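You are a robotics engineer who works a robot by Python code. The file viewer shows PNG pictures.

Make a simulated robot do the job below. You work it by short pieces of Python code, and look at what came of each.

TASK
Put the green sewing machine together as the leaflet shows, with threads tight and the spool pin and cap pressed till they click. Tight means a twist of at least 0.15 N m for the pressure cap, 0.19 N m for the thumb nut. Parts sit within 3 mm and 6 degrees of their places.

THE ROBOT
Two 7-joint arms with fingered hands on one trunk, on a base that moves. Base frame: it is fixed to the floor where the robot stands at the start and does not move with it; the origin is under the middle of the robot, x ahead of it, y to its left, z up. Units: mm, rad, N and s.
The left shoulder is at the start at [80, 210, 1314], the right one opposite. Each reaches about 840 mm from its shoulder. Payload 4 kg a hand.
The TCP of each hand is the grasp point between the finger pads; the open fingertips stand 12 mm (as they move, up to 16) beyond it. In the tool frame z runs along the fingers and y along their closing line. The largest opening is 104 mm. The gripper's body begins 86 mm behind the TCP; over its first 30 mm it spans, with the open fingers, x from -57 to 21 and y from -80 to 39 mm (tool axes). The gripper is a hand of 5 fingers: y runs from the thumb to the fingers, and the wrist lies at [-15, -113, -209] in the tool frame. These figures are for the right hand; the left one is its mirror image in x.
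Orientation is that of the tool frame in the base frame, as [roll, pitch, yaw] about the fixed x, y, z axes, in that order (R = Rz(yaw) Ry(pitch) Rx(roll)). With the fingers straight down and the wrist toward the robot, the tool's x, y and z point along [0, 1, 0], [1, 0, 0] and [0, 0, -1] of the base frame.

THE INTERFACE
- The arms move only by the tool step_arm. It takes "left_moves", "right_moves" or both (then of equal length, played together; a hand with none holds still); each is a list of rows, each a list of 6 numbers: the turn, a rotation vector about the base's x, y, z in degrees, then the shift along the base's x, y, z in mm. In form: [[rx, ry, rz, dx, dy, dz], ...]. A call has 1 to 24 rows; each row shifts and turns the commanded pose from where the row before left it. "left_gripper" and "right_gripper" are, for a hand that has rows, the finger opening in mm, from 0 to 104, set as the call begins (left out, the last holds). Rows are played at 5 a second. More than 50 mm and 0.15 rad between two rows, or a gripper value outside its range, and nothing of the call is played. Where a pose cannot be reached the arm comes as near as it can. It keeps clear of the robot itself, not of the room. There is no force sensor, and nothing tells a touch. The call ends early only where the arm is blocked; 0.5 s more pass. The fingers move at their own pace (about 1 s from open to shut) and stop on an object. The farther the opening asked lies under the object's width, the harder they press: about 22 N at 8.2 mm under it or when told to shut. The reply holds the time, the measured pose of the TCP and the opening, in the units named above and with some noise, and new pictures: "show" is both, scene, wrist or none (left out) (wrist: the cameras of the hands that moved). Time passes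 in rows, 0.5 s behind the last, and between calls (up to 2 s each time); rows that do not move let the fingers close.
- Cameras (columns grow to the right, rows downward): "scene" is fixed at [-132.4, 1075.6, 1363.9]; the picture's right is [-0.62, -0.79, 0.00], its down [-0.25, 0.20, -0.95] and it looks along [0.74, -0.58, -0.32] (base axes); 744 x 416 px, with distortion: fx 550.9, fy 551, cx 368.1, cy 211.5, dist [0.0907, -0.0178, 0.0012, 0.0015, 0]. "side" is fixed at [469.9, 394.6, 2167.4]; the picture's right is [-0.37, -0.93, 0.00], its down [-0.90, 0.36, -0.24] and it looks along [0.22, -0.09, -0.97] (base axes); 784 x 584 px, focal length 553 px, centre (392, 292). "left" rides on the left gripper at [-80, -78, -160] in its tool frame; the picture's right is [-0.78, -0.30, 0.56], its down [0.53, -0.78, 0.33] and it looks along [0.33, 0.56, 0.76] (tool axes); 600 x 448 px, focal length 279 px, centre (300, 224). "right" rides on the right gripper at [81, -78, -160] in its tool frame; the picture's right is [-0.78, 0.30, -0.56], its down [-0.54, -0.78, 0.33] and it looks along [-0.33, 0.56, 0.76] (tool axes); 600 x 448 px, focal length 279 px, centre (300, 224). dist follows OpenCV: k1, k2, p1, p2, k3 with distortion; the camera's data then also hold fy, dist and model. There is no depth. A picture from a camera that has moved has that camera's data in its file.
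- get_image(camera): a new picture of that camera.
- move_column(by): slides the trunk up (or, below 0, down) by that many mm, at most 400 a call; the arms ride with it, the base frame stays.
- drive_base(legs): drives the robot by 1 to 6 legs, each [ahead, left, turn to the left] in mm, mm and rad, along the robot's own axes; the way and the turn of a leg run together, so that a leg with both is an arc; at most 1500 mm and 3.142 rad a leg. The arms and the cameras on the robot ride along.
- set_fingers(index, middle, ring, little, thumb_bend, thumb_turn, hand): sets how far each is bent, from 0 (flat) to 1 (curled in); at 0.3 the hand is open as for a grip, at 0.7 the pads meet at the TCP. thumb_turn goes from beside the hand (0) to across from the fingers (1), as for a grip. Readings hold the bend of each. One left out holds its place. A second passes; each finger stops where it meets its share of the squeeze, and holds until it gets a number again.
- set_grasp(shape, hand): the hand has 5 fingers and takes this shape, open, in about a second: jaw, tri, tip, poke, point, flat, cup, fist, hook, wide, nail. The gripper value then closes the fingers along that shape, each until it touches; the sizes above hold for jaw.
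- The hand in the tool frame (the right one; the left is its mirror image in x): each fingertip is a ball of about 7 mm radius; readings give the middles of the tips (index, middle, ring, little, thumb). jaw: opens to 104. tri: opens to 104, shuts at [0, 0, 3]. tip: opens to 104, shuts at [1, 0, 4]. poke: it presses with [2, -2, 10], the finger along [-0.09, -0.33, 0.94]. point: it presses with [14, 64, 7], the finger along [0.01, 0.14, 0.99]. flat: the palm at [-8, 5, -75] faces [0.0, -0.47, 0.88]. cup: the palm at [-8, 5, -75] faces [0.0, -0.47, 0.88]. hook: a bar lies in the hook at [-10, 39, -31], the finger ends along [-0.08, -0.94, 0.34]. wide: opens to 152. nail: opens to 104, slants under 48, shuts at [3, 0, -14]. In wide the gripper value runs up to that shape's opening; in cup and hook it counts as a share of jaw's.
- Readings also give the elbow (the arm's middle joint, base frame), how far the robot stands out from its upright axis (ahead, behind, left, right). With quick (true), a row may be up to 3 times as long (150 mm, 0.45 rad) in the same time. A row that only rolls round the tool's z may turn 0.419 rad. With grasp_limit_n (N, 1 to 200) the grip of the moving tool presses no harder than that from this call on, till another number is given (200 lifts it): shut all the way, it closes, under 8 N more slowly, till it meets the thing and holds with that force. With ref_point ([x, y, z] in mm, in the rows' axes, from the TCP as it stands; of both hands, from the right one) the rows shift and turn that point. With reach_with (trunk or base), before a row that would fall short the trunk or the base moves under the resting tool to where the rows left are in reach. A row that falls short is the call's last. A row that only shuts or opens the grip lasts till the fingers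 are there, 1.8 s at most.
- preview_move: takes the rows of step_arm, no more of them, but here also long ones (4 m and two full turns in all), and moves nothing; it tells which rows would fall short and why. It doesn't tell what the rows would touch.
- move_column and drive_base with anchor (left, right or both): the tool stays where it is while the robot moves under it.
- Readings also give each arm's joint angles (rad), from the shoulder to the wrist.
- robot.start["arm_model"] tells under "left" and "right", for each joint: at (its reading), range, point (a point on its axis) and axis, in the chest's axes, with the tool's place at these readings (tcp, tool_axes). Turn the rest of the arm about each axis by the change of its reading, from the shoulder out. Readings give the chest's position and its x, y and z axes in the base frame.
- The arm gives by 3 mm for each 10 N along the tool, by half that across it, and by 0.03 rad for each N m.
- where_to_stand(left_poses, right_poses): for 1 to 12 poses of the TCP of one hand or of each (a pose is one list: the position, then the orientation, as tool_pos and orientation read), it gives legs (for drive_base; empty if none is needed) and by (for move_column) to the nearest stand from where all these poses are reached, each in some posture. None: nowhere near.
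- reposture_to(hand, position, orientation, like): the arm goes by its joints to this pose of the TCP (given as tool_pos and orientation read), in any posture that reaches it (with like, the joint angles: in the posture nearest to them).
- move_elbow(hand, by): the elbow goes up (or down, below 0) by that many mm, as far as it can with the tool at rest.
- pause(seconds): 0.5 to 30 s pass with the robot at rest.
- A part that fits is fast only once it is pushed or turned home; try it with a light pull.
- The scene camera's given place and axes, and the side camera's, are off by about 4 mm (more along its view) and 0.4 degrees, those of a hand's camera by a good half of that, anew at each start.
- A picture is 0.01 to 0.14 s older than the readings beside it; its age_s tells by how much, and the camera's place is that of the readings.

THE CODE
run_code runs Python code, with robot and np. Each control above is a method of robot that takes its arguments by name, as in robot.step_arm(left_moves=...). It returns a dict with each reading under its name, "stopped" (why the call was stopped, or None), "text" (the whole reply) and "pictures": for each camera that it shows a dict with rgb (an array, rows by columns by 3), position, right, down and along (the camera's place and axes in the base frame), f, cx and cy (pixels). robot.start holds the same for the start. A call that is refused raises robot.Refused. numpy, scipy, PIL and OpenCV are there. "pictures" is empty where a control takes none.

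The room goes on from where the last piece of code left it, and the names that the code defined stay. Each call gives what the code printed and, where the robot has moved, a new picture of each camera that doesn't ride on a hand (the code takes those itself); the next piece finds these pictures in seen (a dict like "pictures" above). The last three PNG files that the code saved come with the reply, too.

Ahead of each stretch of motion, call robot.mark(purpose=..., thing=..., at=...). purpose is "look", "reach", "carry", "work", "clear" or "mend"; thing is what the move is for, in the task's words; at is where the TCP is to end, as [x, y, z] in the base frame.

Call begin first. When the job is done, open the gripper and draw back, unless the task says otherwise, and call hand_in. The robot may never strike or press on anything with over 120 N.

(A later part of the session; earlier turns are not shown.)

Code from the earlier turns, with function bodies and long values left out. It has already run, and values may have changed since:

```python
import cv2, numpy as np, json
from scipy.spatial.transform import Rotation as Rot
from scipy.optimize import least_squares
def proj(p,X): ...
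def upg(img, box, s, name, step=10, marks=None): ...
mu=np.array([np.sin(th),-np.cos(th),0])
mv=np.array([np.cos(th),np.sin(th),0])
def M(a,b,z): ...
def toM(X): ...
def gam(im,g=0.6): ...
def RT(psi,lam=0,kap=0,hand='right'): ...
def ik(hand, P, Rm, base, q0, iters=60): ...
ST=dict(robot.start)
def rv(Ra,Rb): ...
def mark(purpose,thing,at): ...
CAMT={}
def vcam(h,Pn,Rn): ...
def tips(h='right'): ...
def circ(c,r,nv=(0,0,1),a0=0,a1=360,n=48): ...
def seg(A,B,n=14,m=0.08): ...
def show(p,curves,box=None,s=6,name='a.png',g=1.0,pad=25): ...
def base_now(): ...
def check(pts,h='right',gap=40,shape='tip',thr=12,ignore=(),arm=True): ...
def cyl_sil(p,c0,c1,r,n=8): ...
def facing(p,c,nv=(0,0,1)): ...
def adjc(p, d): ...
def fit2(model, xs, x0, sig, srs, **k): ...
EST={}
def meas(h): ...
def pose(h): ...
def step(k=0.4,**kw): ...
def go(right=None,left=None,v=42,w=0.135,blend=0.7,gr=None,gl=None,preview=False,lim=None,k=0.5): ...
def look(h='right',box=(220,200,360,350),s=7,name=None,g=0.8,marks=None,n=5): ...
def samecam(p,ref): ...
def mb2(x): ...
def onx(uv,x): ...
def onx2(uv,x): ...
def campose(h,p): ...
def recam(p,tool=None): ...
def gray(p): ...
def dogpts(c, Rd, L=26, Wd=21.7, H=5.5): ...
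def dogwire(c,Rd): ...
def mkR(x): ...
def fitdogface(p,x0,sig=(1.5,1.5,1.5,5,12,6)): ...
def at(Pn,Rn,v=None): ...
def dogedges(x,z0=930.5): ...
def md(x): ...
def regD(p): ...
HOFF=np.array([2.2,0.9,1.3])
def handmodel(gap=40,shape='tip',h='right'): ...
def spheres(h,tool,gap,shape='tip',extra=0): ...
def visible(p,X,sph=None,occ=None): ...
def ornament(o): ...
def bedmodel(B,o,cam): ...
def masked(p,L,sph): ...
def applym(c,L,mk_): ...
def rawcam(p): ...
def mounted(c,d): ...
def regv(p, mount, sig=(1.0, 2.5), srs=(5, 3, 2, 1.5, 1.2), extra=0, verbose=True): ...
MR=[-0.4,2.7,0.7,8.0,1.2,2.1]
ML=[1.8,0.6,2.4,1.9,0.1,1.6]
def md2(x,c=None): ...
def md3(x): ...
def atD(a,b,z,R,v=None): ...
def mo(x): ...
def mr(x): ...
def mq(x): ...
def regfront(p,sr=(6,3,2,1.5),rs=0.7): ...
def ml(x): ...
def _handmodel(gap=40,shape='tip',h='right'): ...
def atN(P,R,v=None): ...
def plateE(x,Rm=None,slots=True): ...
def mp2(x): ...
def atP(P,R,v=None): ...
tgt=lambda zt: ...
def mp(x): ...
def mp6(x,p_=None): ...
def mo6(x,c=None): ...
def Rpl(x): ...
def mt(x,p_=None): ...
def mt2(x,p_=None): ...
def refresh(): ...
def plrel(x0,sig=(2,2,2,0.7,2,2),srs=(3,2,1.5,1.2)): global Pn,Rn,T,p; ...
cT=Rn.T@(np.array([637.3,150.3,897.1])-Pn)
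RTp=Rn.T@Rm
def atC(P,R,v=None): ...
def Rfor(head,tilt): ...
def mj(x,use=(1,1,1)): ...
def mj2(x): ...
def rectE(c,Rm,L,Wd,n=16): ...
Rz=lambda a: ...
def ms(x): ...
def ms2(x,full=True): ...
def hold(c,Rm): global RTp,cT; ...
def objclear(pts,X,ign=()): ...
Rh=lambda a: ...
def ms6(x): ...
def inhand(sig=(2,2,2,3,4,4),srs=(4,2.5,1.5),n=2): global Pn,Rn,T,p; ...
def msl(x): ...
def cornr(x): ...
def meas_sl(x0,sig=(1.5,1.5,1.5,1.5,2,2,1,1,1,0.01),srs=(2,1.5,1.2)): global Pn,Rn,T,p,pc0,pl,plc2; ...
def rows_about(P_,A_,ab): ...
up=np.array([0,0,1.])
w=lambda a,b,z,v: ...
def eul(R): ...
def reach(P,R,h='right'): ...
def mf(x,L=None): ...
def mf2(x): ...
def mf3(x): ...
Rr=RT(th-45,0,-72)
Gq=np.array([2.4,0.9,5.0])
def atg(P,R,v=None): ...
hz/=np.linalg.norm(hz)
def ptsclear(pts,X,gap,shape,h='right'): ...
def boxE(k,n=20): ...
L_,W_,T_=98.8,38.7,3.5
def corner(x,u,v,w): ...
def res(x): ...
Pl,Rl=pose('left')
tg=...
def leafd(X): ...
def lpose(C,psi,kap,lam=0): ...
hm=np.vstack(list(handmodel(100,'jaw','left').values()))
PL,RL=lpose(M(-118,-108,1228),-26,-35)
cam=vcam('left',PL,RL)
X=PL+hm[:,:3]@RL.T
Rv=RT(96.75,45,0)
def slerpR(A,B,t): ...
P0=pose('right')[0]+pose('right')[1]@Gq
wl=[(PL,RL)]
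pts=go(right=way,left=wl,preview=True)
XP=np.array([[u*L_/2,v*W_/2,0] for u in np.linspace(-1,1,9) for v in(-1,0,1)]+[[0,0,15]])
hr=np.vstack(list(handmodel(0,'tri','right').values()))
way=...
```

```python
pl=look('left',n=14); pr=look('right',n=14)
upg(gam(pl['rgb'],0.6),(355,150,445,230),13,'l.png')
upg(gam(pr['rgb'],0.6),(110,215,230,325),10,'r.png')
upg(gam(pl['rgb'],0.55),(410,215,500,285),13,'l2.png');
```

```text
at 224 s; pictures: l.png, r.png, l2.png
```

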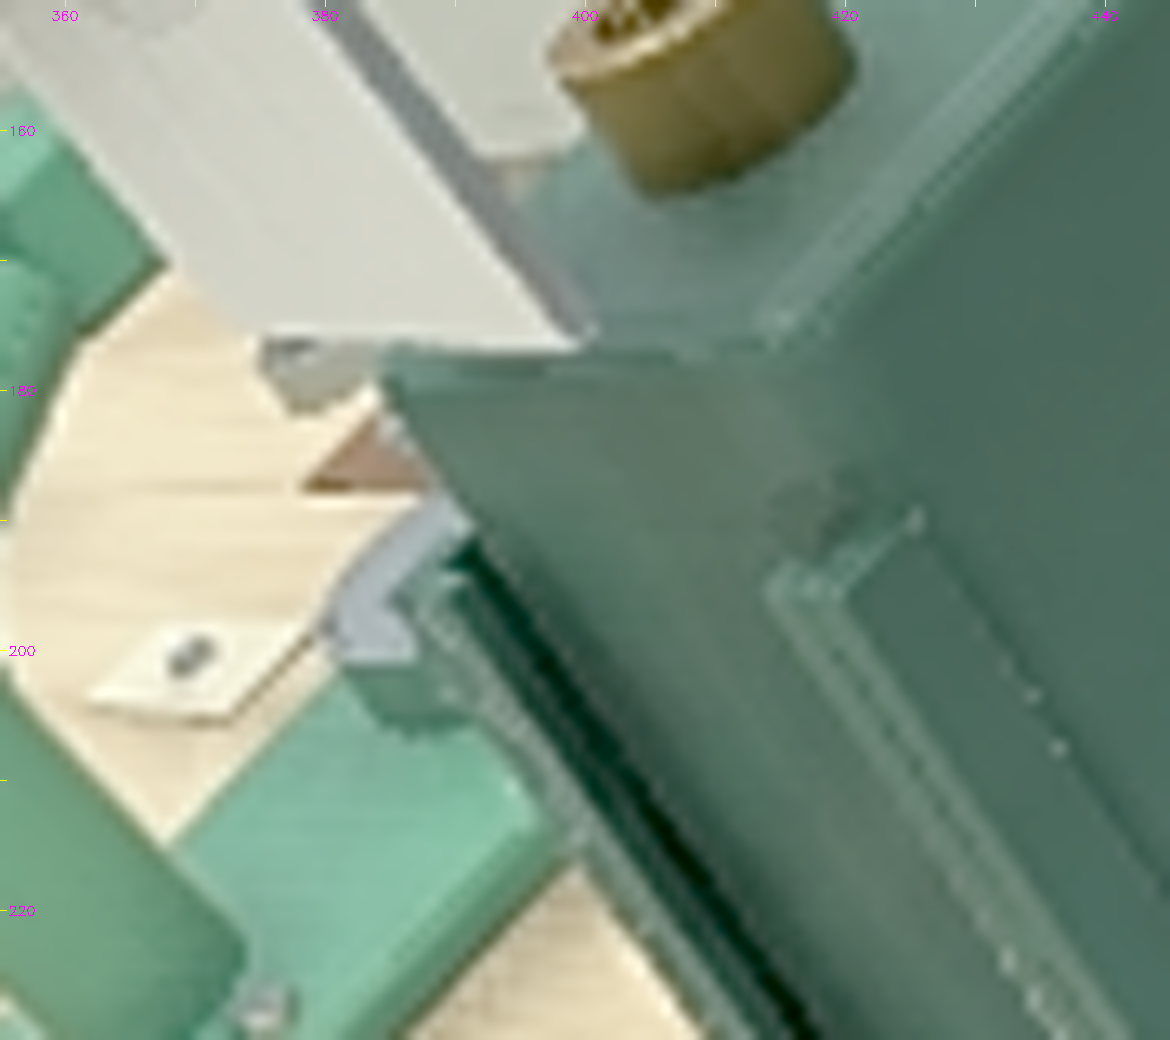

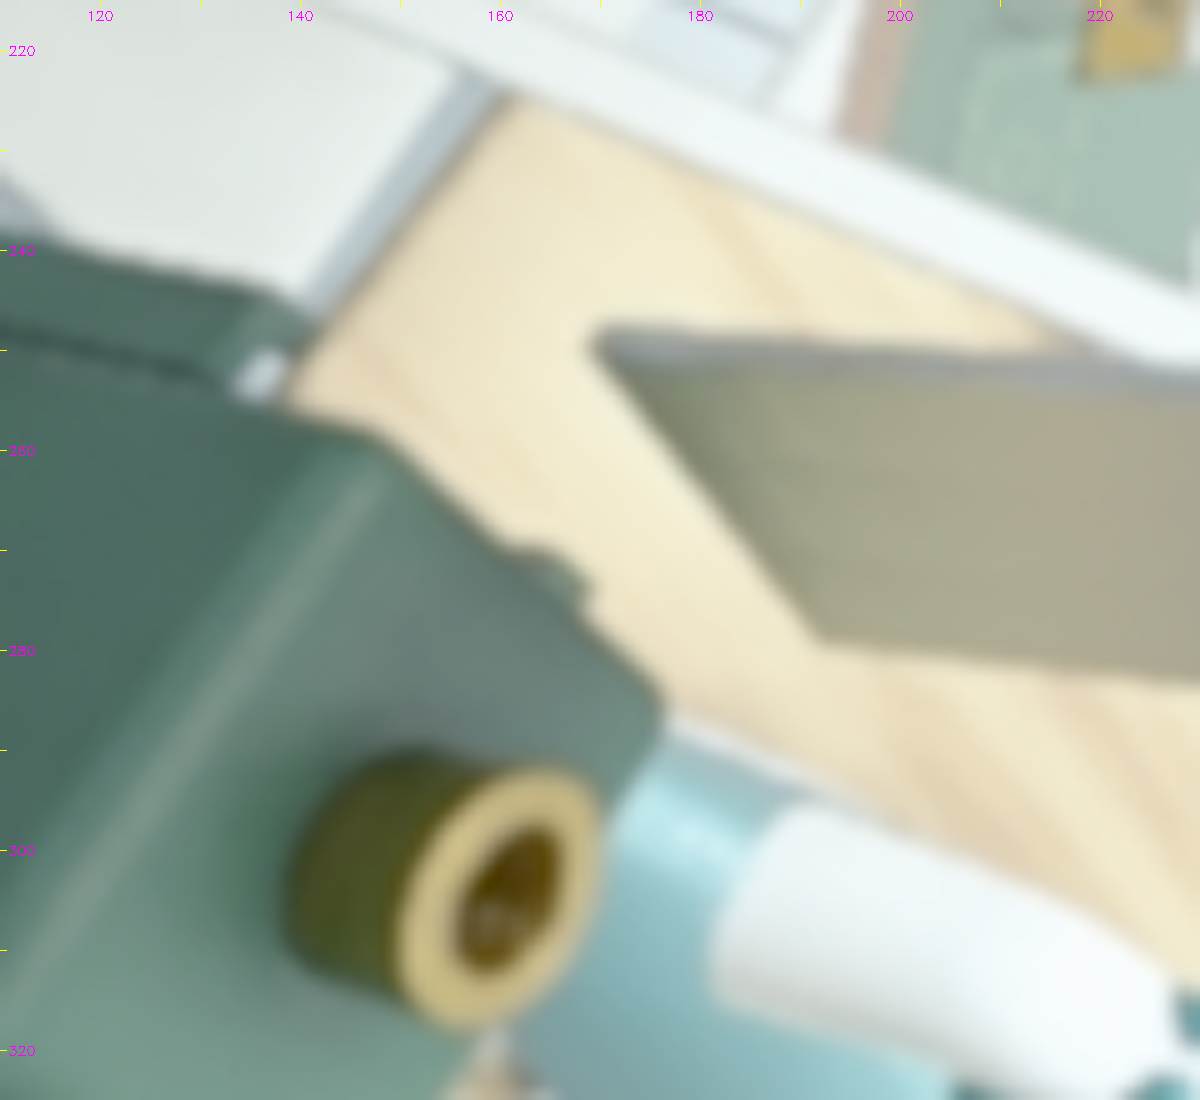

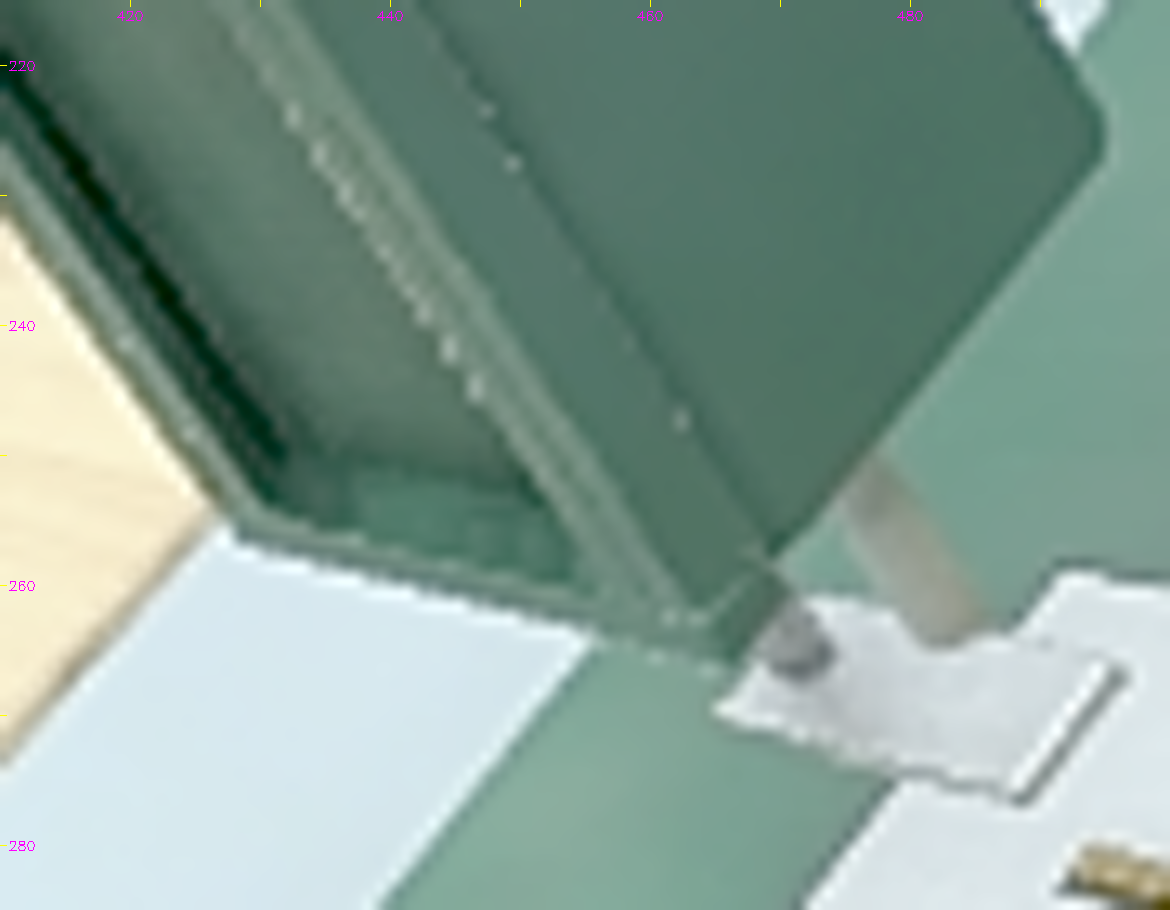

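```python
def Ms(a0,b0,z0,a1,b1,z1,n=10): return seg(M(a0,b0,z0),M(a1,b1,z1),n,0.0)
def rs(p,A,B,r,out,n=10):
    s=cyl_sil(p,np.array(A),np.array(B),r,n); o=out[0]*mu+out[1]*mv+out[2]*up
    return max(s,key=lambda e:(e[0].mean(0)-(np.array(A)+B)/2)@o)
HN=['a0','a1','b0','b1','z0','z1','rr','ao','rb0','rb1','rz','lz','ba','bb','bz','br','bi','sa','sb','sz','sr']
HM=dict(a0=28,a1=77,b0=80,b1=125,z0=1014,z1=1121,rr=2.5,ao=20,rb0=78.5,rb1=126,rz=1105,lz=1010,ba=53.1,bb=104.4,bz=1134,br=9.5,bi=5.2,sa=118,sb=104.7,sz=1145.2,sr=3.2)
HS=dict(a0=2,a1=2,b0=2,b1=2,z0=3,z1=2,rr=0.7,ao=2,rb0=2,rb1=2,rz=2,lz=3,ba=0.7,bb=0.7,bz=1.5,br=0.5,bi=0.5,sa=0.7,sb=0.7,sz=1.5,sr=0.4)
def headL(c,h):
    g=type('o',(),h); r=g.rr; o=[]
    o.append(rs(c,M(g.a1-r,g.b0+r,1020),M(g.a1-r,g.b0+r,1058),r,(1,-1,0)))
    o.append(rs(c,M(35,g.b0+r,g.z0+r),M(72,g.b0+r,g.z0+r),r,(0,-1,-1)))
    o.append(rs(c,M(g.a0+r,g.b1-r,1108),M(g.a0+r,g.b1-r,1118),r,(-1,1,0),5))
    o.append(Ms(g.ao,g.rb1,1015,g.ao,g.rb1,1075,14))
    o.append(Ms(g.ao,100,g.lz,g.ao,122,g.lz,8))
    o.append(Ms(g.ao,g.rb0,1020,g.ao,g.rb0,1100,14))
    b=M(g.ba,g.bb,g.bz); f=facing(c,b,(0,0,1))
    o+=[circ(b,g.br,(0,0,1),f+100,f+260,12),circ(M(g.ba,g.bb,g.z1),g.br,(0,0,1),f-70,f+70,10)]+cyl_sil(c,M(g.ba,g.bb,g.z1+1),b-up,g.br,5)
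    s=M(g.sa,g.sb,g.sz); o+=cyl_sil(c,s-20*up,s-2*up,g.sr,8)+[circ(s,g.sr,(0,0,1),f+140,f+220,4)]
    return o
def headR(c,h):
    g=type('o',(),h); r=g.rr; o=[]
    o.append(Ms(g.ao,g.rb0,1020,g.ao,g.rb0,1100,14))
    o.append(rs(c,M(g.a0+r,85,g.z1-r),M(g.a0+r,101,g.z1-r),r,(-1,0,1),8))
    o.append(rs(c,M(g.a0+r,g.b0+r,1110),M(g.a0+r,g.b0+r,1117),r,(-1,-1,0),4))
    o.append(rs(c,M(58,g.b1-r,g.z1-r),M(72,g.b1-r,g.z1-r),r,(0,1,1),8))
    o.append(rs(c,M(32,g.b1-r,g.z1-r),M(38,g.b1-r,g.z1-r),r,(0,1,1),4))
    b=M(g.ba,g.bb,g.bz); f=facing(c,b,(0,0,1))
    o+=[circ(b,g.br,n=24),circ(b,g.bi,n=16),circ(M(g.ba,g.bb,g.z1),g.br,(0,0,1),f-70,f+70,10)]
    s=M(g.sa,g.sb,g.sz); o+=cyl_sil(c,s-20*up,s-2*up,g.sr,8)+[circ(s,g.sr,(0,0,1),f+140,f+220,4)]
    return o
RP0=np.c_[-up,np.cross(-mu,-up),-mu]   # plate axes: long (down), width, outward normal
def plateP(x):
    Rm=Rot.from_rotvec(np.radians(x[3]*mu+x[4]*mv+x[5]*up)).as_matrix()@RP0
    return M(*x[:3])-Rm[:,0]*L_/2,Rm      # x[:3] = middle of the lower end
def pE(x,u0,v0,w0,u1,v1,w1,n=12):
    c,Rm=plateP(x); f=lambda u,v,w:c+Rm@[u*L_/2,v*W_/2,w*T_/2]; return seg(f(u0,v0,w0),f(u1,v1,w1),n,0)
sF=np.sign(-RP0[:,1]@mv)   # v of the front edge
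def plateL(c,x,u0=-0.5,bot=True):
    o=[pE(x,u0,sF,1,0.95,sF,1),pE(x,u0,sF,-1,0.95,sF,-1),pE(x,0.2,-sF,1,0.75,-sF,1,8)]
    if bot: o.append(pE(x,1,0.9*sF,1,1,-0.9*sF,1,10))
    return o
def plateR(c,x,u1=0.95,bot=True):
    o=[pE(x,0.15,sF,1,u1,sF,1),pE(x,-0.6,-sF,-1,u1,-sF,-1),pE(x,-0.9,sF,-1,u1,sF,-1)]
    if bot: o.append(pE(x,1,0.9*sF,-1,1,-0.9*sF,-1,10))
    return o
cl0=adjc(pl,mounted(pl,np.array(ML))); cr0=adjc(pr,mounted(pr,np.array(MR)))
# initial: hand-picked points
def res(z):
    cl=adjc(cl0,z[:6]); cr=adjc(cr0,z[6:12]); x=z[12:]; c,Rm=plateP(x); f=lambda u,v,w:c+Rm@[u*L_/2,v*W_/2,w*T_/2]
    r=[proj(cl,f(1,sF,1))[0]-(399.3,176.8),proj(cl,f(1,-sF,1))[0]-(375,176),proj(cl,f(-1,sF,-1))[0]-(327,75),
       proj(cr,f(1,sF,-1))[0]-(169.5,250.3),proj(cr,f(1,-sF,-1))[0]-(192,279),proj(cr,f(-1,sF,1))[0]-(300,255.5),
       proj(cl,M(53.1,104.4,1134))[0]-(406.8,150.2),proj(cr,M(53.1,104.4,1134))[0]-(160,304.8),
       proj(cl,M(118,104.7,1145.2))[0]-(441.7,98),proj(cr,M(118,104.7,1145.2))[0]-(113,414),
       proj(cl,M(20,78.5,1105))[0]-(420,196),proj(cr,M(20,78.5,1105))[0]-(137,244),proj(cl,M(20,126,1010))[0]-(428,256.3)]
    return np.r_[np.concatenate(r)/0.7,z[:12]/np.array([2,2,2,6,6,6]*2)]
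o=least_squares(res,np.r_[np.zeros(12),12,100,1132,0,0,0]); z0=o.x; print(z0.round(1),(o.fun*0.7).round(1))
def model(z):
    cl=adjc(cl0,z[:6]); cr=adjc(cr0,z[6:12]); x=z[12:18]; h=dict(zip(HN,z[18:]))
    return [(cl,e) for e in headL(cl,h)+plateL(cl,x)]+[(cr,e) for e in headR(cr,h)+plateR(cr,x)]
pri=np.r_[np.zeros(12),z0[12:],[HM[k] for k in HN]]; sg=np.r_[[2,2,2,6,6,6]*2,[4]*6,[HS[k] for k in HN]]
z=fit2(model,np.r_[z0,pri[18:]],pri,sg,(2.5,2,1.5,1.2)); print(fit2.info,z[:18].round(1),dict(zip(HN,z[18:].round(1))))
mm=model(z); cl=adjc(cl0,z[:6]); cr=adjc(cr0,z[6:12])
show(cl,[e for c,e in mm if c['hand']=='left'],box=(320,85,505,275),s=6,name='l.png',g=0.7)
show(cr,[e for c,e in mm if c['hand']=='right'],box=(40,215,310,430),s=4,name='r.png',g=0.7);
```

```text
[  -3.9    1.7    3.4   -3.9   12.8    3.8   -2.9   -0.5    2.     3.1    2.1    2.4   19.   101.  1132.4    1.5   -5.5   -5.5] [-0.1 -0.9 -1.4 -1.  -0.1  0.5 -0.5 -0.9 -0.4 -0.2 -0.6  0.3 -0.4 -0.8  1.2  1.1 -0.2  0.1 -0.   0.6  0.8 -0.1  0.4 -1.5  1.2  2.3 -1.4  0.6  1.2 -0.4  1.5  0.4 -1.
 -0.2  0.7  0.4  0.2  0.3]
(299, 0.17) [  -3.3    1.2    0.4   -0.2    1.2   -0.7   -1.8    1.3    0.1   -0.1   -0.6   -4.2   19.8  103.6 1131.2    2.8   -5.4   -5.3] {'a0': np.float64(29.1), 'a1': np.float64(76.6), 'b0': np.float64(80.3), 'b1': np.float64(126.2), 'z0': np.float64(1013.6), 'z1': np.float64(1121.7), 'rr': np.float64(3.5), 'ao': np.float64(20.9), 'rb0': np.float64(80.8), 'rb1': np.float64(127.6), 'rz': np.float64(1105.0), 'lz': np.float64(1012.8), 'ba': np.float64(53.0), 'bb': np.float64(104.4), 'bz': np.float64(1133.3), 'br': np.float64(8.9), 'bi': np.float64(5.0), 'sa': np.float64(118.2), 'sb': np.float64(104.5), 'sz': np.float64(1144.8), 'sr': np.float64(2.9)}
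at 224 s; pictures: l.png, r.png
```

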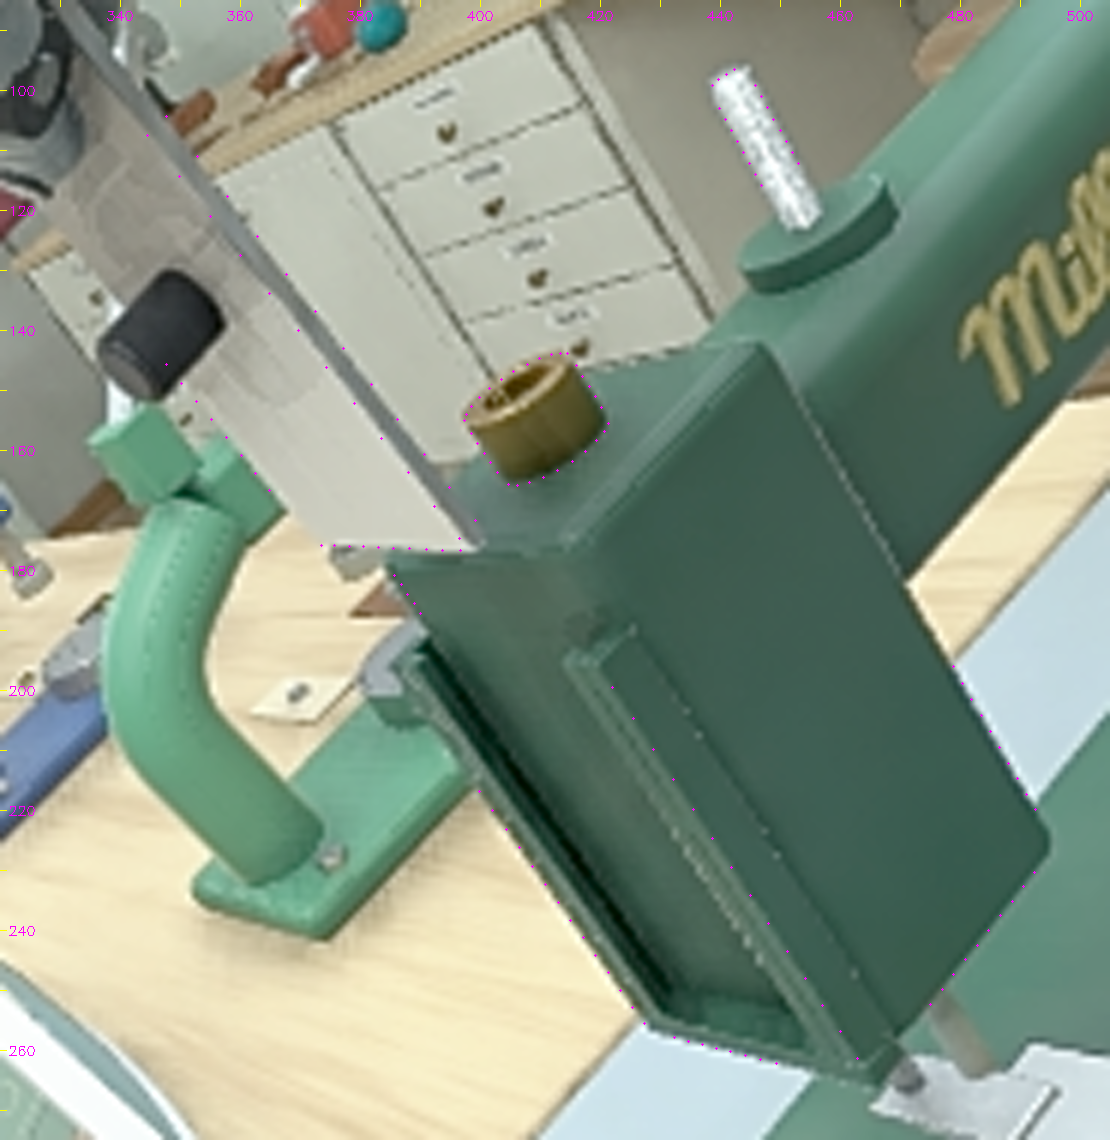

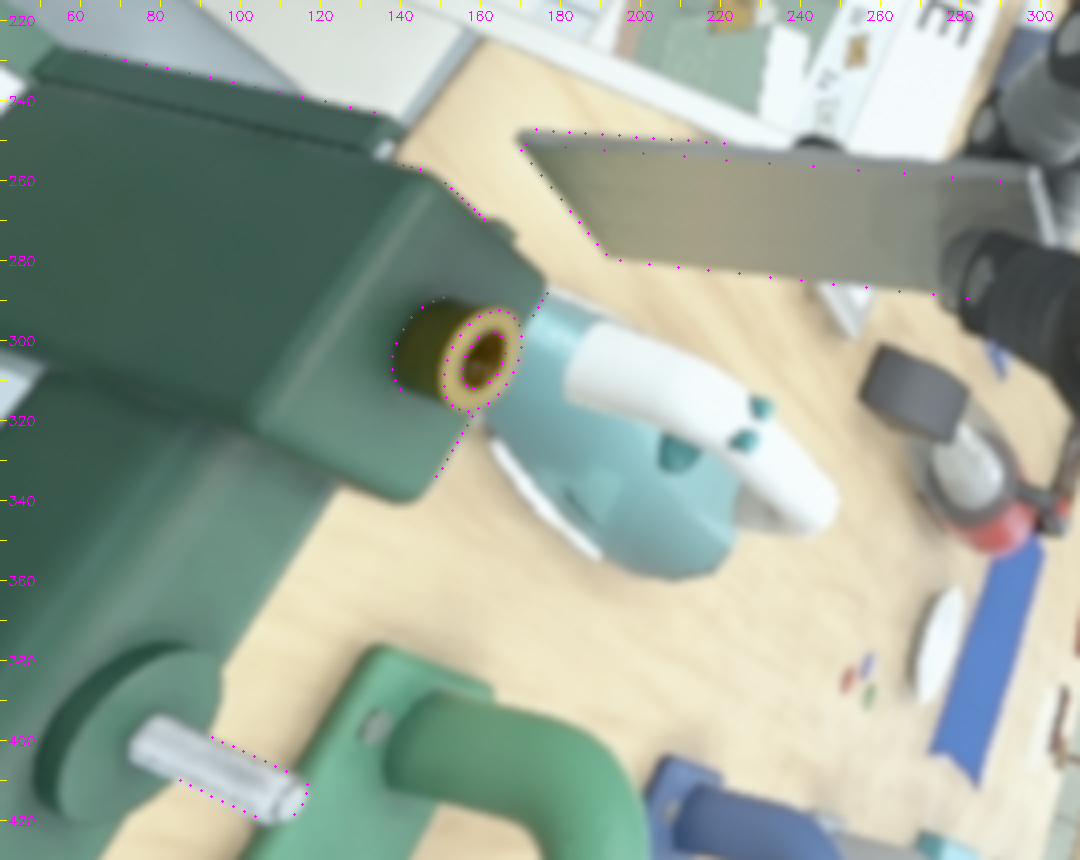

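```python
HMf=dict(zip(HN,z[18:])); clF=cl; crz=z[6:12].copy(); clz=z[:6].copy()
def holdplate(x):
    c,Rm=plateP(x); hold(c,Rm)
def atP(x,v=None):
    c,Rm=plateP(np.array(x,float)); return atC(c,Rm@RTp.T,v)
holdplate(z[12:18]); print(cT.round(1),RTp.round(2)); print('tips in plate',((tips()+HOFF-cT)@RTp).round(1)[[0,1,4]])
way=[atP([24,104.2,1122,0,-2,0],8),atP([26.3,104.2,1109,0,-1.5,0],6)]
pts=go(right=way,preview=True)
endp=atP([26.8,104.2,1050,0,0,0]); check([endp],gap=0,shape='tri',thr=25); print(reach(*endp))
mark('carry','face plate',way[-1][0])
go(right=way,k=0.3)
def platefit(x0,uL=-0.5,botL=True,uR=0.95,botR=True,showit=True,n=10):
    global pl,pr,cl,cr
    pl=look('left',n=n); pr=look('right',n=n)
    cl0=samecam(pl,clF); cr0=adjc(pr,mounted(pr,np.array(MR)))
    def model(z):
        cl=adjc(cl0,z[:6]); cr=adjc(cr0,z[6:12]); x=z[12:18]
        return [(cl,e) for e in headL(cl,HMf)+plateL(cl,x,uL,botL)]+[(cr,e) for e in headR(cr,HMf)+plateR(cr,x,uR,botR)]
    pri=np.r_[np.zeros(6),crz,x0]; sg=np.r_[[.4,.4,.4,1.5,1.5,1.5],[1.2,1.2,1.2,3,3,3],[2]*6]
    z=fit2(model,pri,pri,sg,(2.5,2,1.5,1.2)); print(fit2.info,z[:12].round(1),'plate',z[12:].round(1))
    mm=model(z); cl=adjc(cl0,z[:6]); cr=adjc(cr0,z[6:12])
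    if showit:
        show(cl,[e for c,e in mm if c['hand']=='left'],box=(335,95,475,235),s=8,name='l.png',g=0.7)
        show(cr,[e for c,e in mm if c['hand']=='right'],box=(100,205,320,350),s=5,name='r.png',g=0.7)
    return z
z=platefit([26.3,104.2,1109,0,-1.5,0],botR=False,uR=0.5)
```

```text
[29.2 -3.  33.3] [[ 0.67  0.74 -0.  ]
 [-0.1   0.09  0.99]
 [ 0.73 -0.67  0.13]]
tips in plate [[-33.7   4.9   5.6]
 [-45.   -4.7   4.7]
 [-37.6   0.6  -7.1]]
6 every row is in reach
right 
clear 1 ikerr 0.0 {'index/head': (np.float64(12.4), 0), 'index/bush': (np.float64(16.9), 0), 'thumb/head': (np.float64(8.6), 0), 'thumb/bush': (np.float64(0.7), 0), 'others/head': (np.float64(19.6), 0), 'others/bush': (np.float64(20.5), 0)} [-0.52  0.98 -0.46  1.2   0.51 -1.07 -0.98]
legs: [] by: 0.0
right n 6 at [ 691.8  532.9 1210.7] err [-1.4  1.1  8. ] [ 0.28 -0.44  0.07] gap 0.0 q [-0.56  1.14 -0.43  1.18  0.51 -1.21 -0.96] elb [ 483.  177. 1173.]
(216, 0.18) [-0.4 -0.4  0.1  0.6  0.1 -0.9 -2.7  1.8 -2.  -6.5 -2.2 -2.5] plate [  27.1  105.2 1104.5    2.    -2.6   -0. ]
at 226 s; pictures: scene, side, l.png, r.png
```

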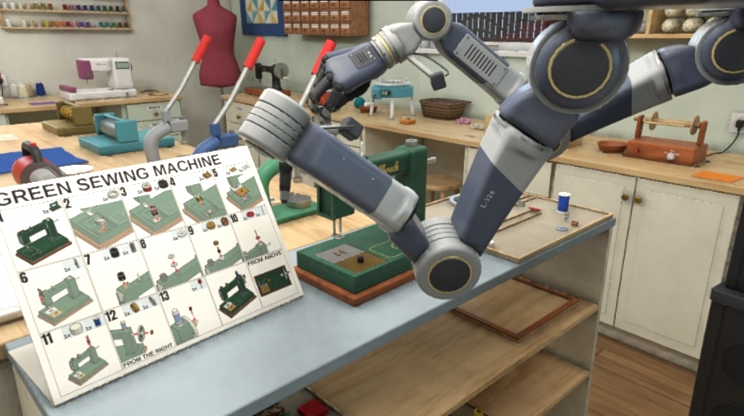

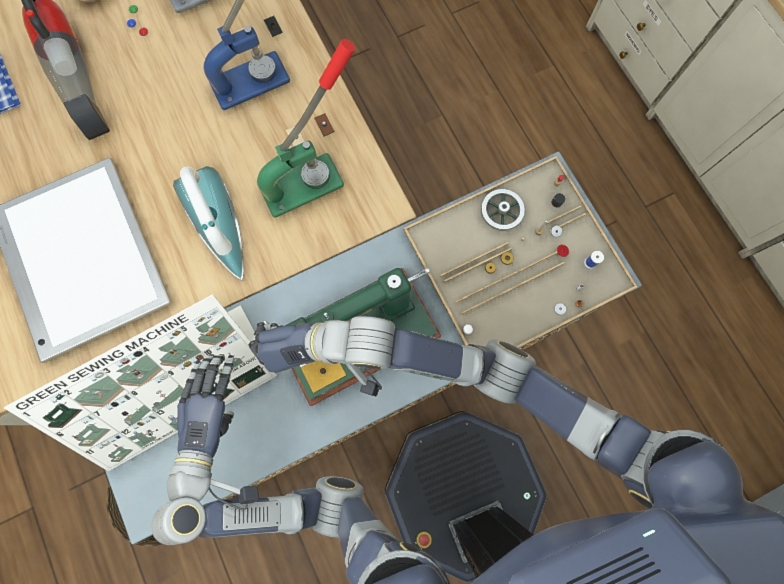

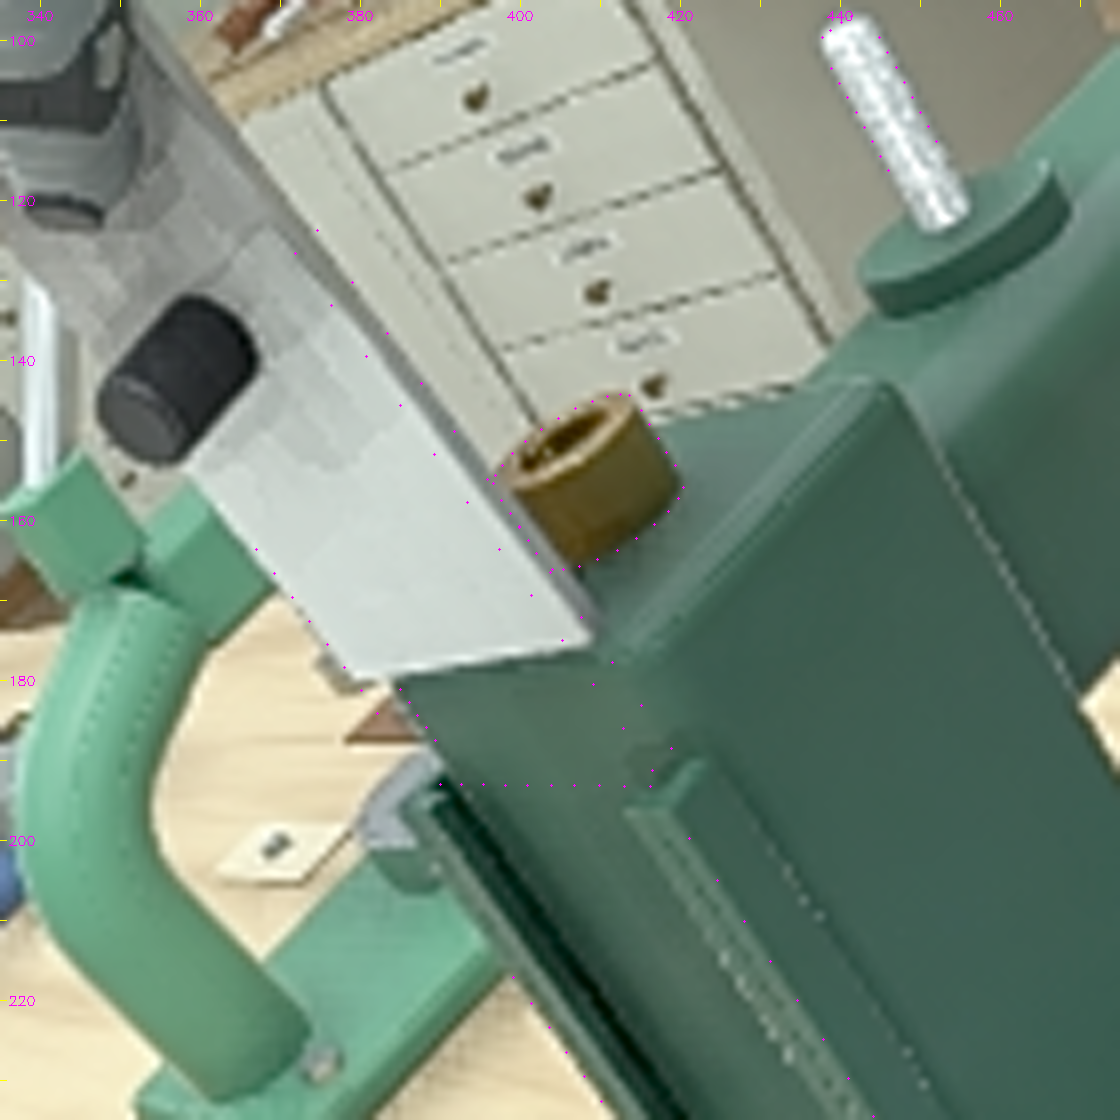

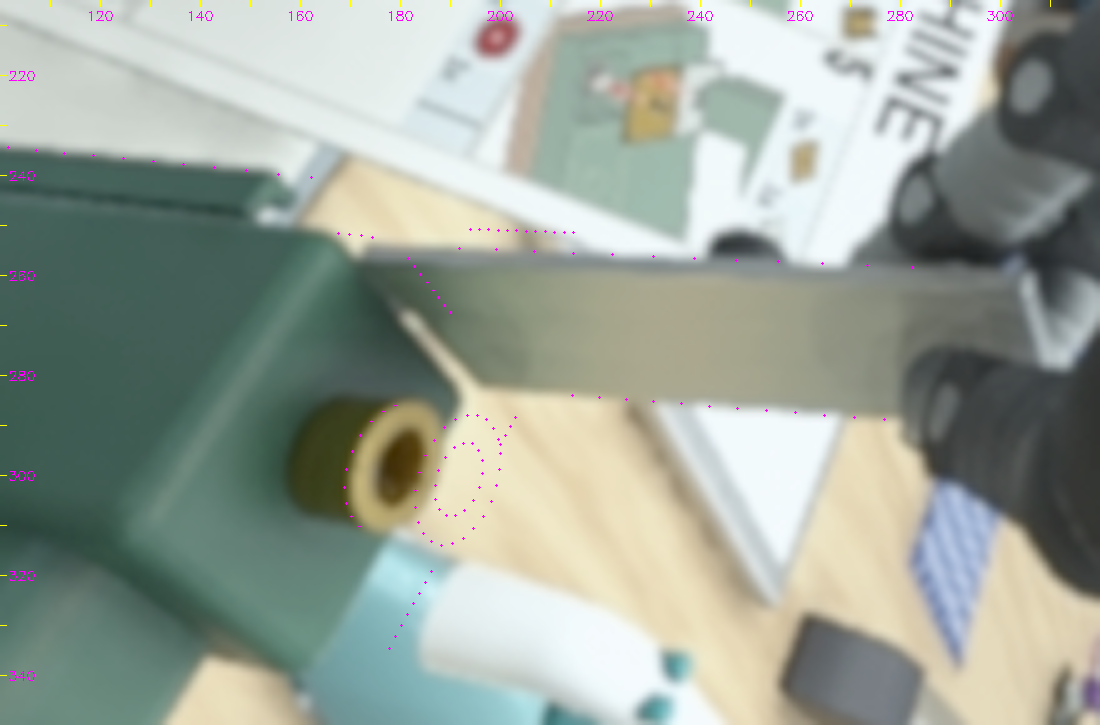

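```python
print(step.dev, tips())
prev=EST['right']; Pm,Rm_=meas('right'); EST['right']=(Pm,Rm_)
pr=look('right',n=10); pl=look('left',n=10)
def ptfit(ol,orr,x0,extraR):
    cl0=samecam(pl,clF); cr0=adjc(pr,mounted(pr,np.array(MR)))
    def res(z):
        cr=adjc(cr0,z[:6]); c,Rm=plateP(z[6:]); f=lambda u,v,w:c+Rm@[u*L_/2,v*W_/2,w*T_/2]
        r=[proj(cl0,f(*k))[0]-uv for k,uv in ol]+[proj(cr,f(*k))[0]-uv for k,uv in orr]+[proj(cr,X)[0]-uv for X,uv in extraR]
        return np.r_[np.concatenate(r)/0.6,(z[:6]-crz)/np.array([2,2,2,5,5,5])]
    o=least_squares(res,np.r_[crz,x0]); print(o.x.round(1),(o.fun*0.6).round(1)); return o.x
zz=ptfit([((1,sF,1),(409,175.5)),((1,-sF,1),(380,180))],[((1,sF,-1),(171.5,257.5)),((1,-sF,-1),(196,282.5)),((-1,sF,-1),(304,260.5))],[26,104,1121,0,0,0],[(M(53,104.4,1133.3),(179.3,298)),(M(20.9,80.8,1105),(155,239.5))])
crz0=crz.copy(); crz=zz[:6]
z=platefit(zz[6:],botR=True,uR=0.95)
holdplate(z[12:]); print(cT.round(1),RTp.round(2)); print('tips in plate',((tips()+HOFF-cT)@RTp).round(1)[[0,1,4]])
```

```text
[-1.388  1.118  7.975] [[ 11.    4.8   5.3]
 [-12.    6.9   4.4]
 [-24.8  -5.7 -64.6]
 [-37.8  -4.1 -71.3]
 [ -2.9  -6.1   1.7]]
[  -1.4    0.6    1.8    1.3   -1.9   -6.2   28.   106.2 1122.3    0.    -4.9    4.1] [ 0.  -0.2 -0.4  0.2 -0.2 -0.2 -0.1  0.3  0.1  0.  -0.   0.3  0.3 -0.2  0.1 -0.2  0.5  0.2 -0.1 -0.2]
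(295, 0.19) [-0.5 -0.4  0.2  0.5  0.2 -0.9 -1.9  0.8  1.4  0.3 -2.2 -7.6] plate [  28.2  105.9 1122.5    0.2   -3.6    4.2]
[23.8 -4.4 30.7] [[ 0.67  0.74  0.08]
 [-0.14  0.02  0.99]
 [ 0.73 -0.68  0.11]]
tips in plate [[-26.1   8.7   6.4]
 [-42.5  -7.6   6.6]
 [-36.5   0.7  -5.9]]
at 226 s; pictures: l.png, r.png
```

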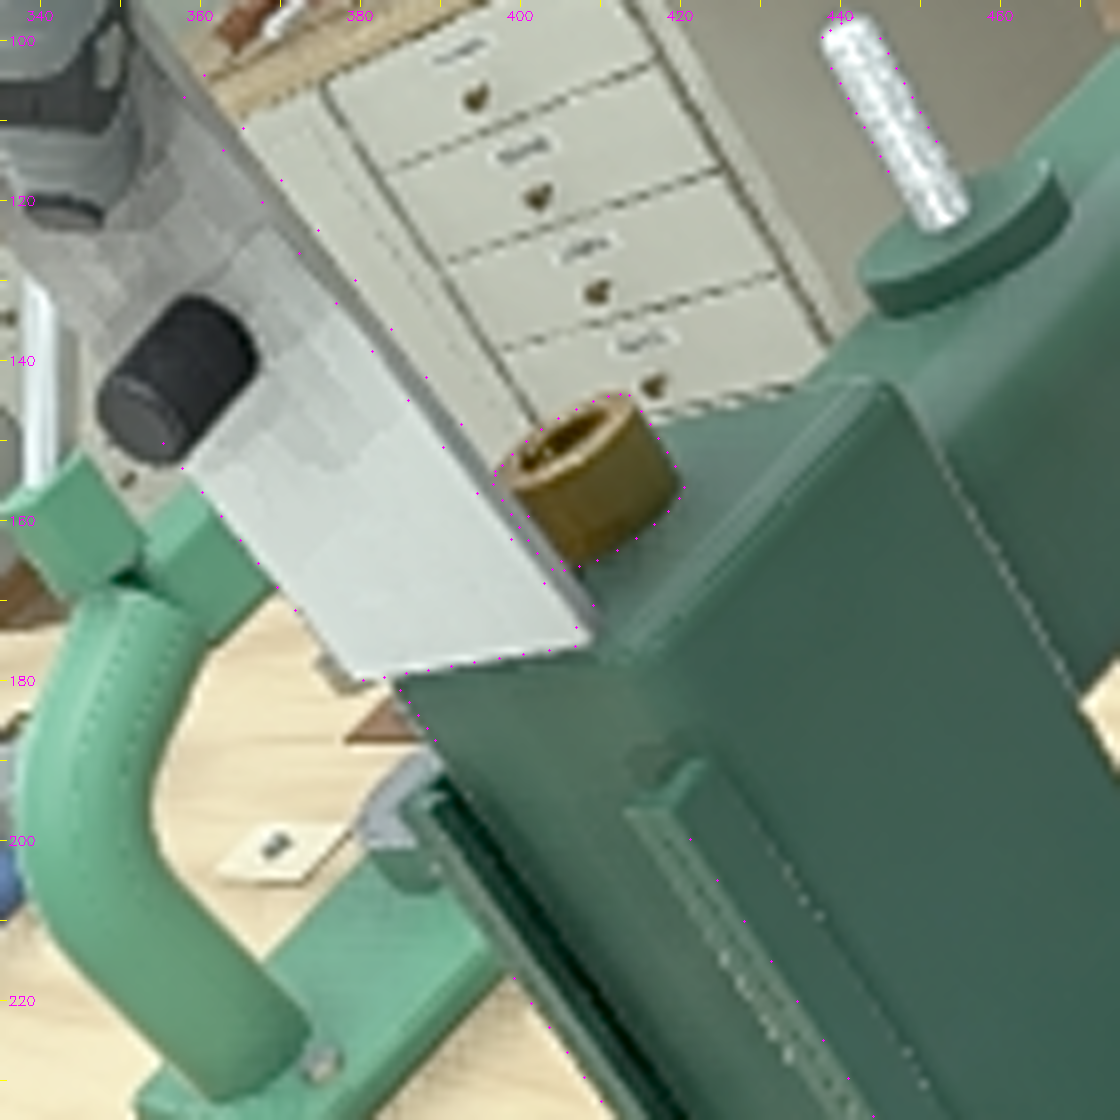

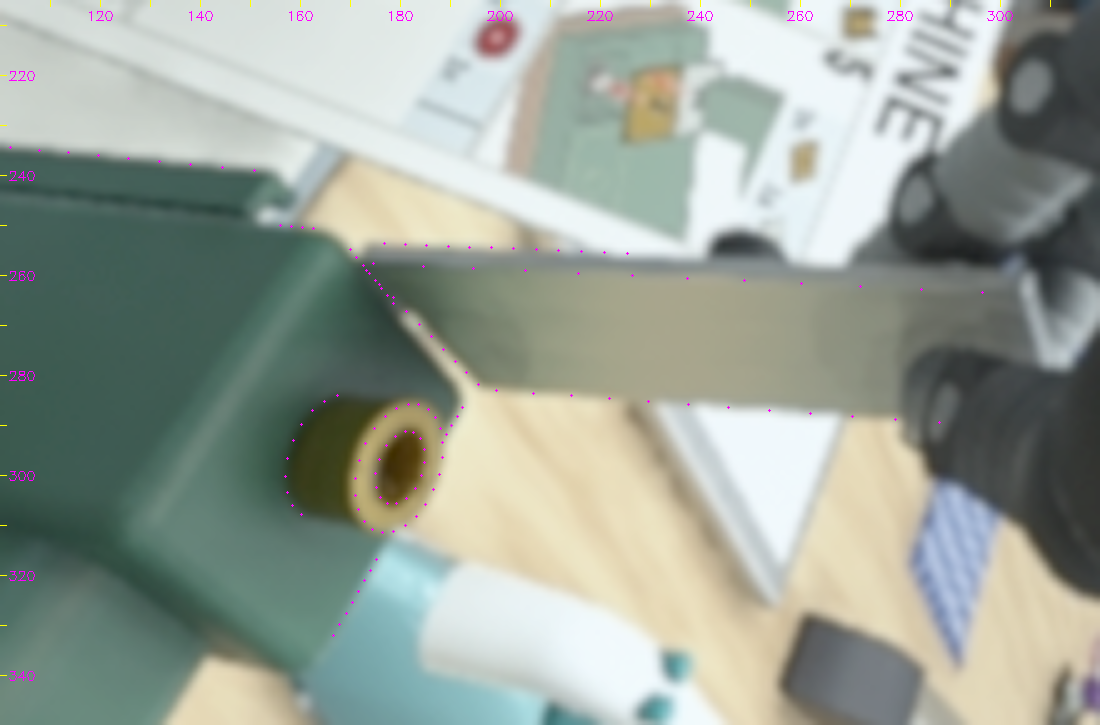

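```python
EST['right']=(Pm-np.array([-1.39,1.12,7.97]),Rot.from_rotvec(-np.radians([0.28,-0.44,0.07])).as_matrix()@Rm_)
Pn,Rn=pose('right')
mark('mend','face plate',Pn+[0,0,14]-4.5*mu)
go(right=[(Pn+[0,0,12],Rn,6),(Pn+[0,0,14]-4.5*mu,Rn,4)],k=0.4,blend=0.4)
print(tips())
crz=crz0.copy()
z=platefit([22,105,1124,1,-3.6,1])
```

```text
right n 5 at [ 692.1  535.6 1216.3] err [-0.5 -0.7 -0.5] [-0.38  0.03 -0.08] gap 0.0 q [-0.56  1.17 -0.43  1.16  0.51 -1.23 -0.94] elb [ 485.  177. 1179.]
[[ 11.6   3.1   3.7]
 [-11.7   6.8   3.4]
 [-24.8  -5.7 -64.6]
 [-37.8  -4.1 -71.3]
 [ -1.   -7.5   1.5]]
(238, 0.18) [-0.  -0.3  0.1  0.  -0.4 -0.1 -2.4  0.4  0.6 -2.2 -2.1 -8.1] plate [  22.8  104.8 1124.3   -0.5   -5.3    2.3]
at 228 s; pictures: scene, side, l.png, r.png
```

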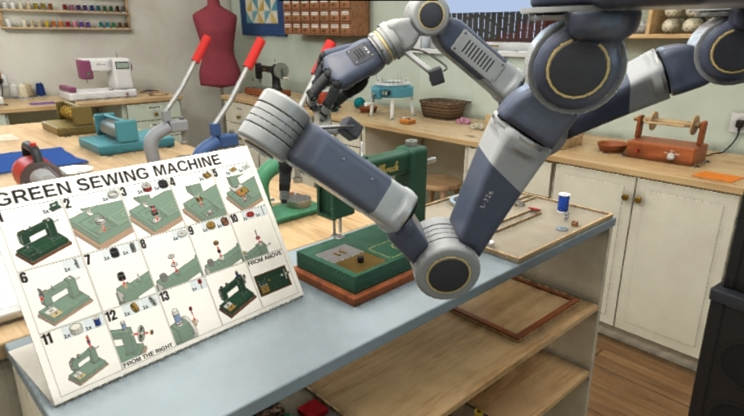

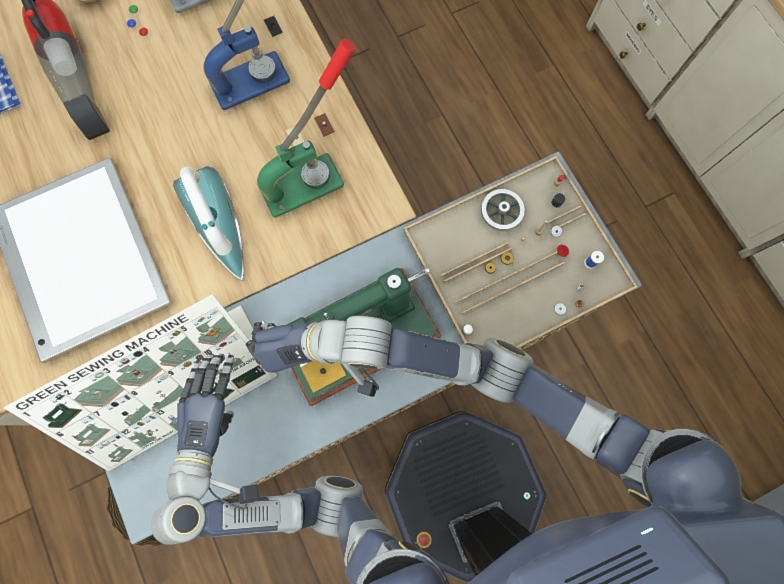

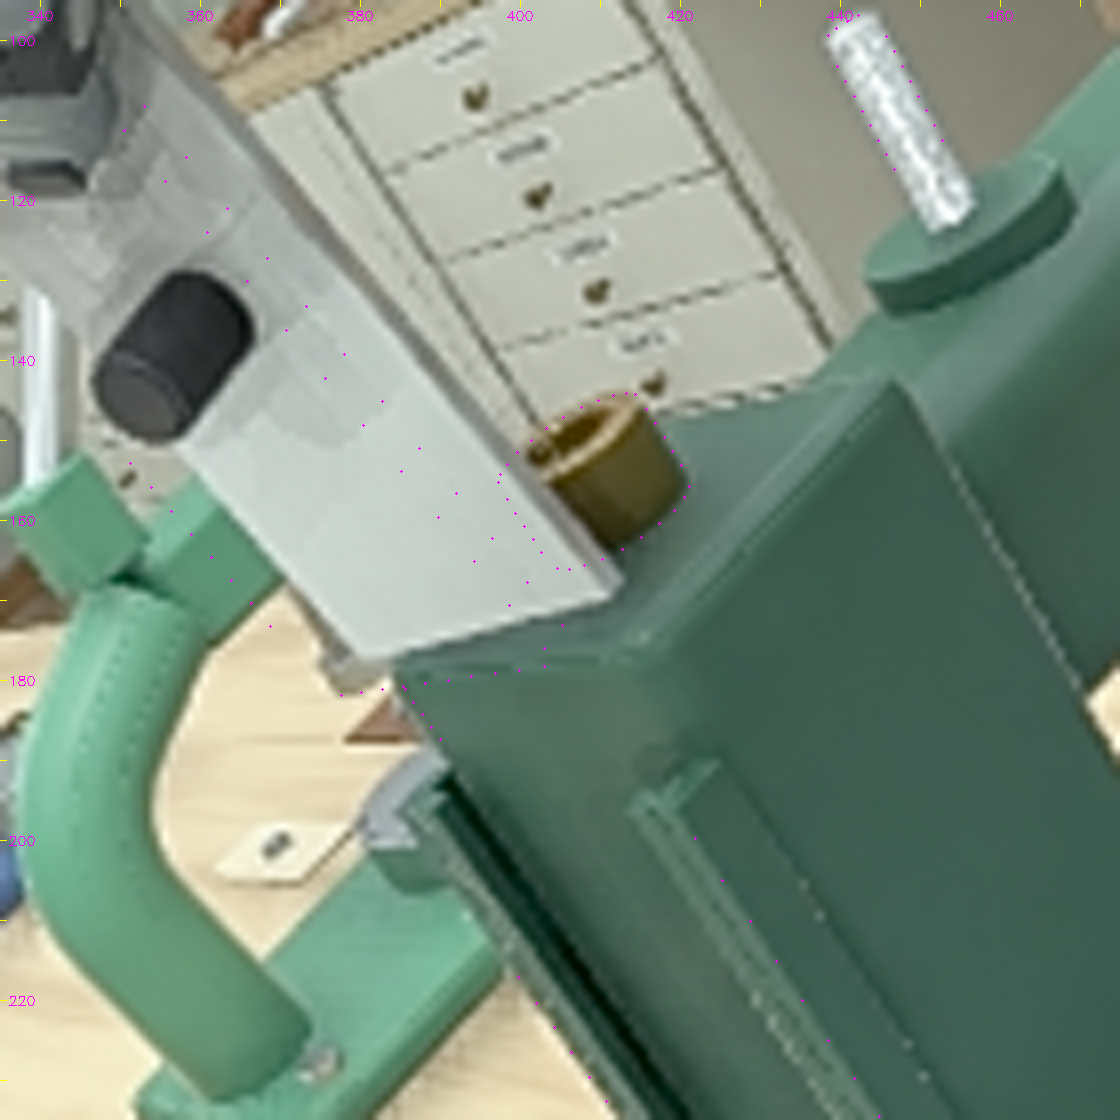

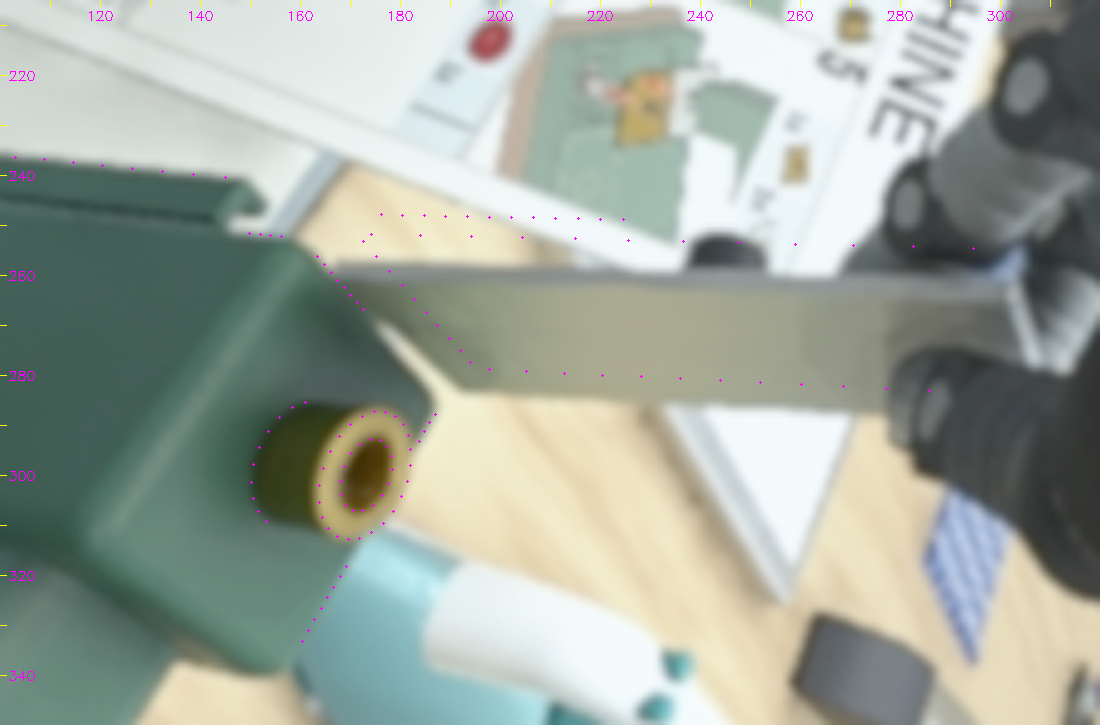

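```python
zz=ptfit([((1,sF,1),(411.5,169.8)),((1,-sF,1),(380,177.5))],[((1,sF,-1),(166.5,260)),((1,-sF,-1),(192,283)),((-1,sF,-1),(301,262))],[28,104,1125,0,-5,5],[(M(53,104.4,1133.3),(172.8,299.7)),(M(20.9,80.8,1105),(149,241))])
crz=z[6:12].copy()
z=platefit(zz[6:],botR=True,uR=0.9)
holdplate(z[12:]); print(cT.round(1),RTp.round(2)); print('tips in plate',((tips()+HOFF-cT)@RTp).round(1)[[0,1,4]])
```

```text
[  -2.1   -0.2    0.9    0.3   -1.3   -5.6   29.3  103.3 1125.9   -1.1   -6.3    7.3] [-0.7 -0.1  0.1 -0.  -0.8 -0.1  0.2 -0.   0.2  0.  -0.1  0.1  0.5 -0.  -0.1 -0.4  0.2  0.  -0.1 -0.2]
(289, 0.18) [-0.1 -0.2  0.2  0.1 -0.2 -0.2 -2.6  0.8  0.7 -3.7 -2.4 -9.2] plate [  29.9  103.6 1125.7   -1.7   -5.9    7.5]
[26.9 -6.8 31.5] [[ 0.69  0.71  0.15]
 [-0.17 -0.04  0.98]
 [ 0.71 -0.7   0.1 ]]
tips in plate [[-29.6   8.8   6.1]
 [-46.4  -7.7   6.4]
 [-38.    1.8  -6.3]]
at 228 s; pictures: l.png, r.png
```

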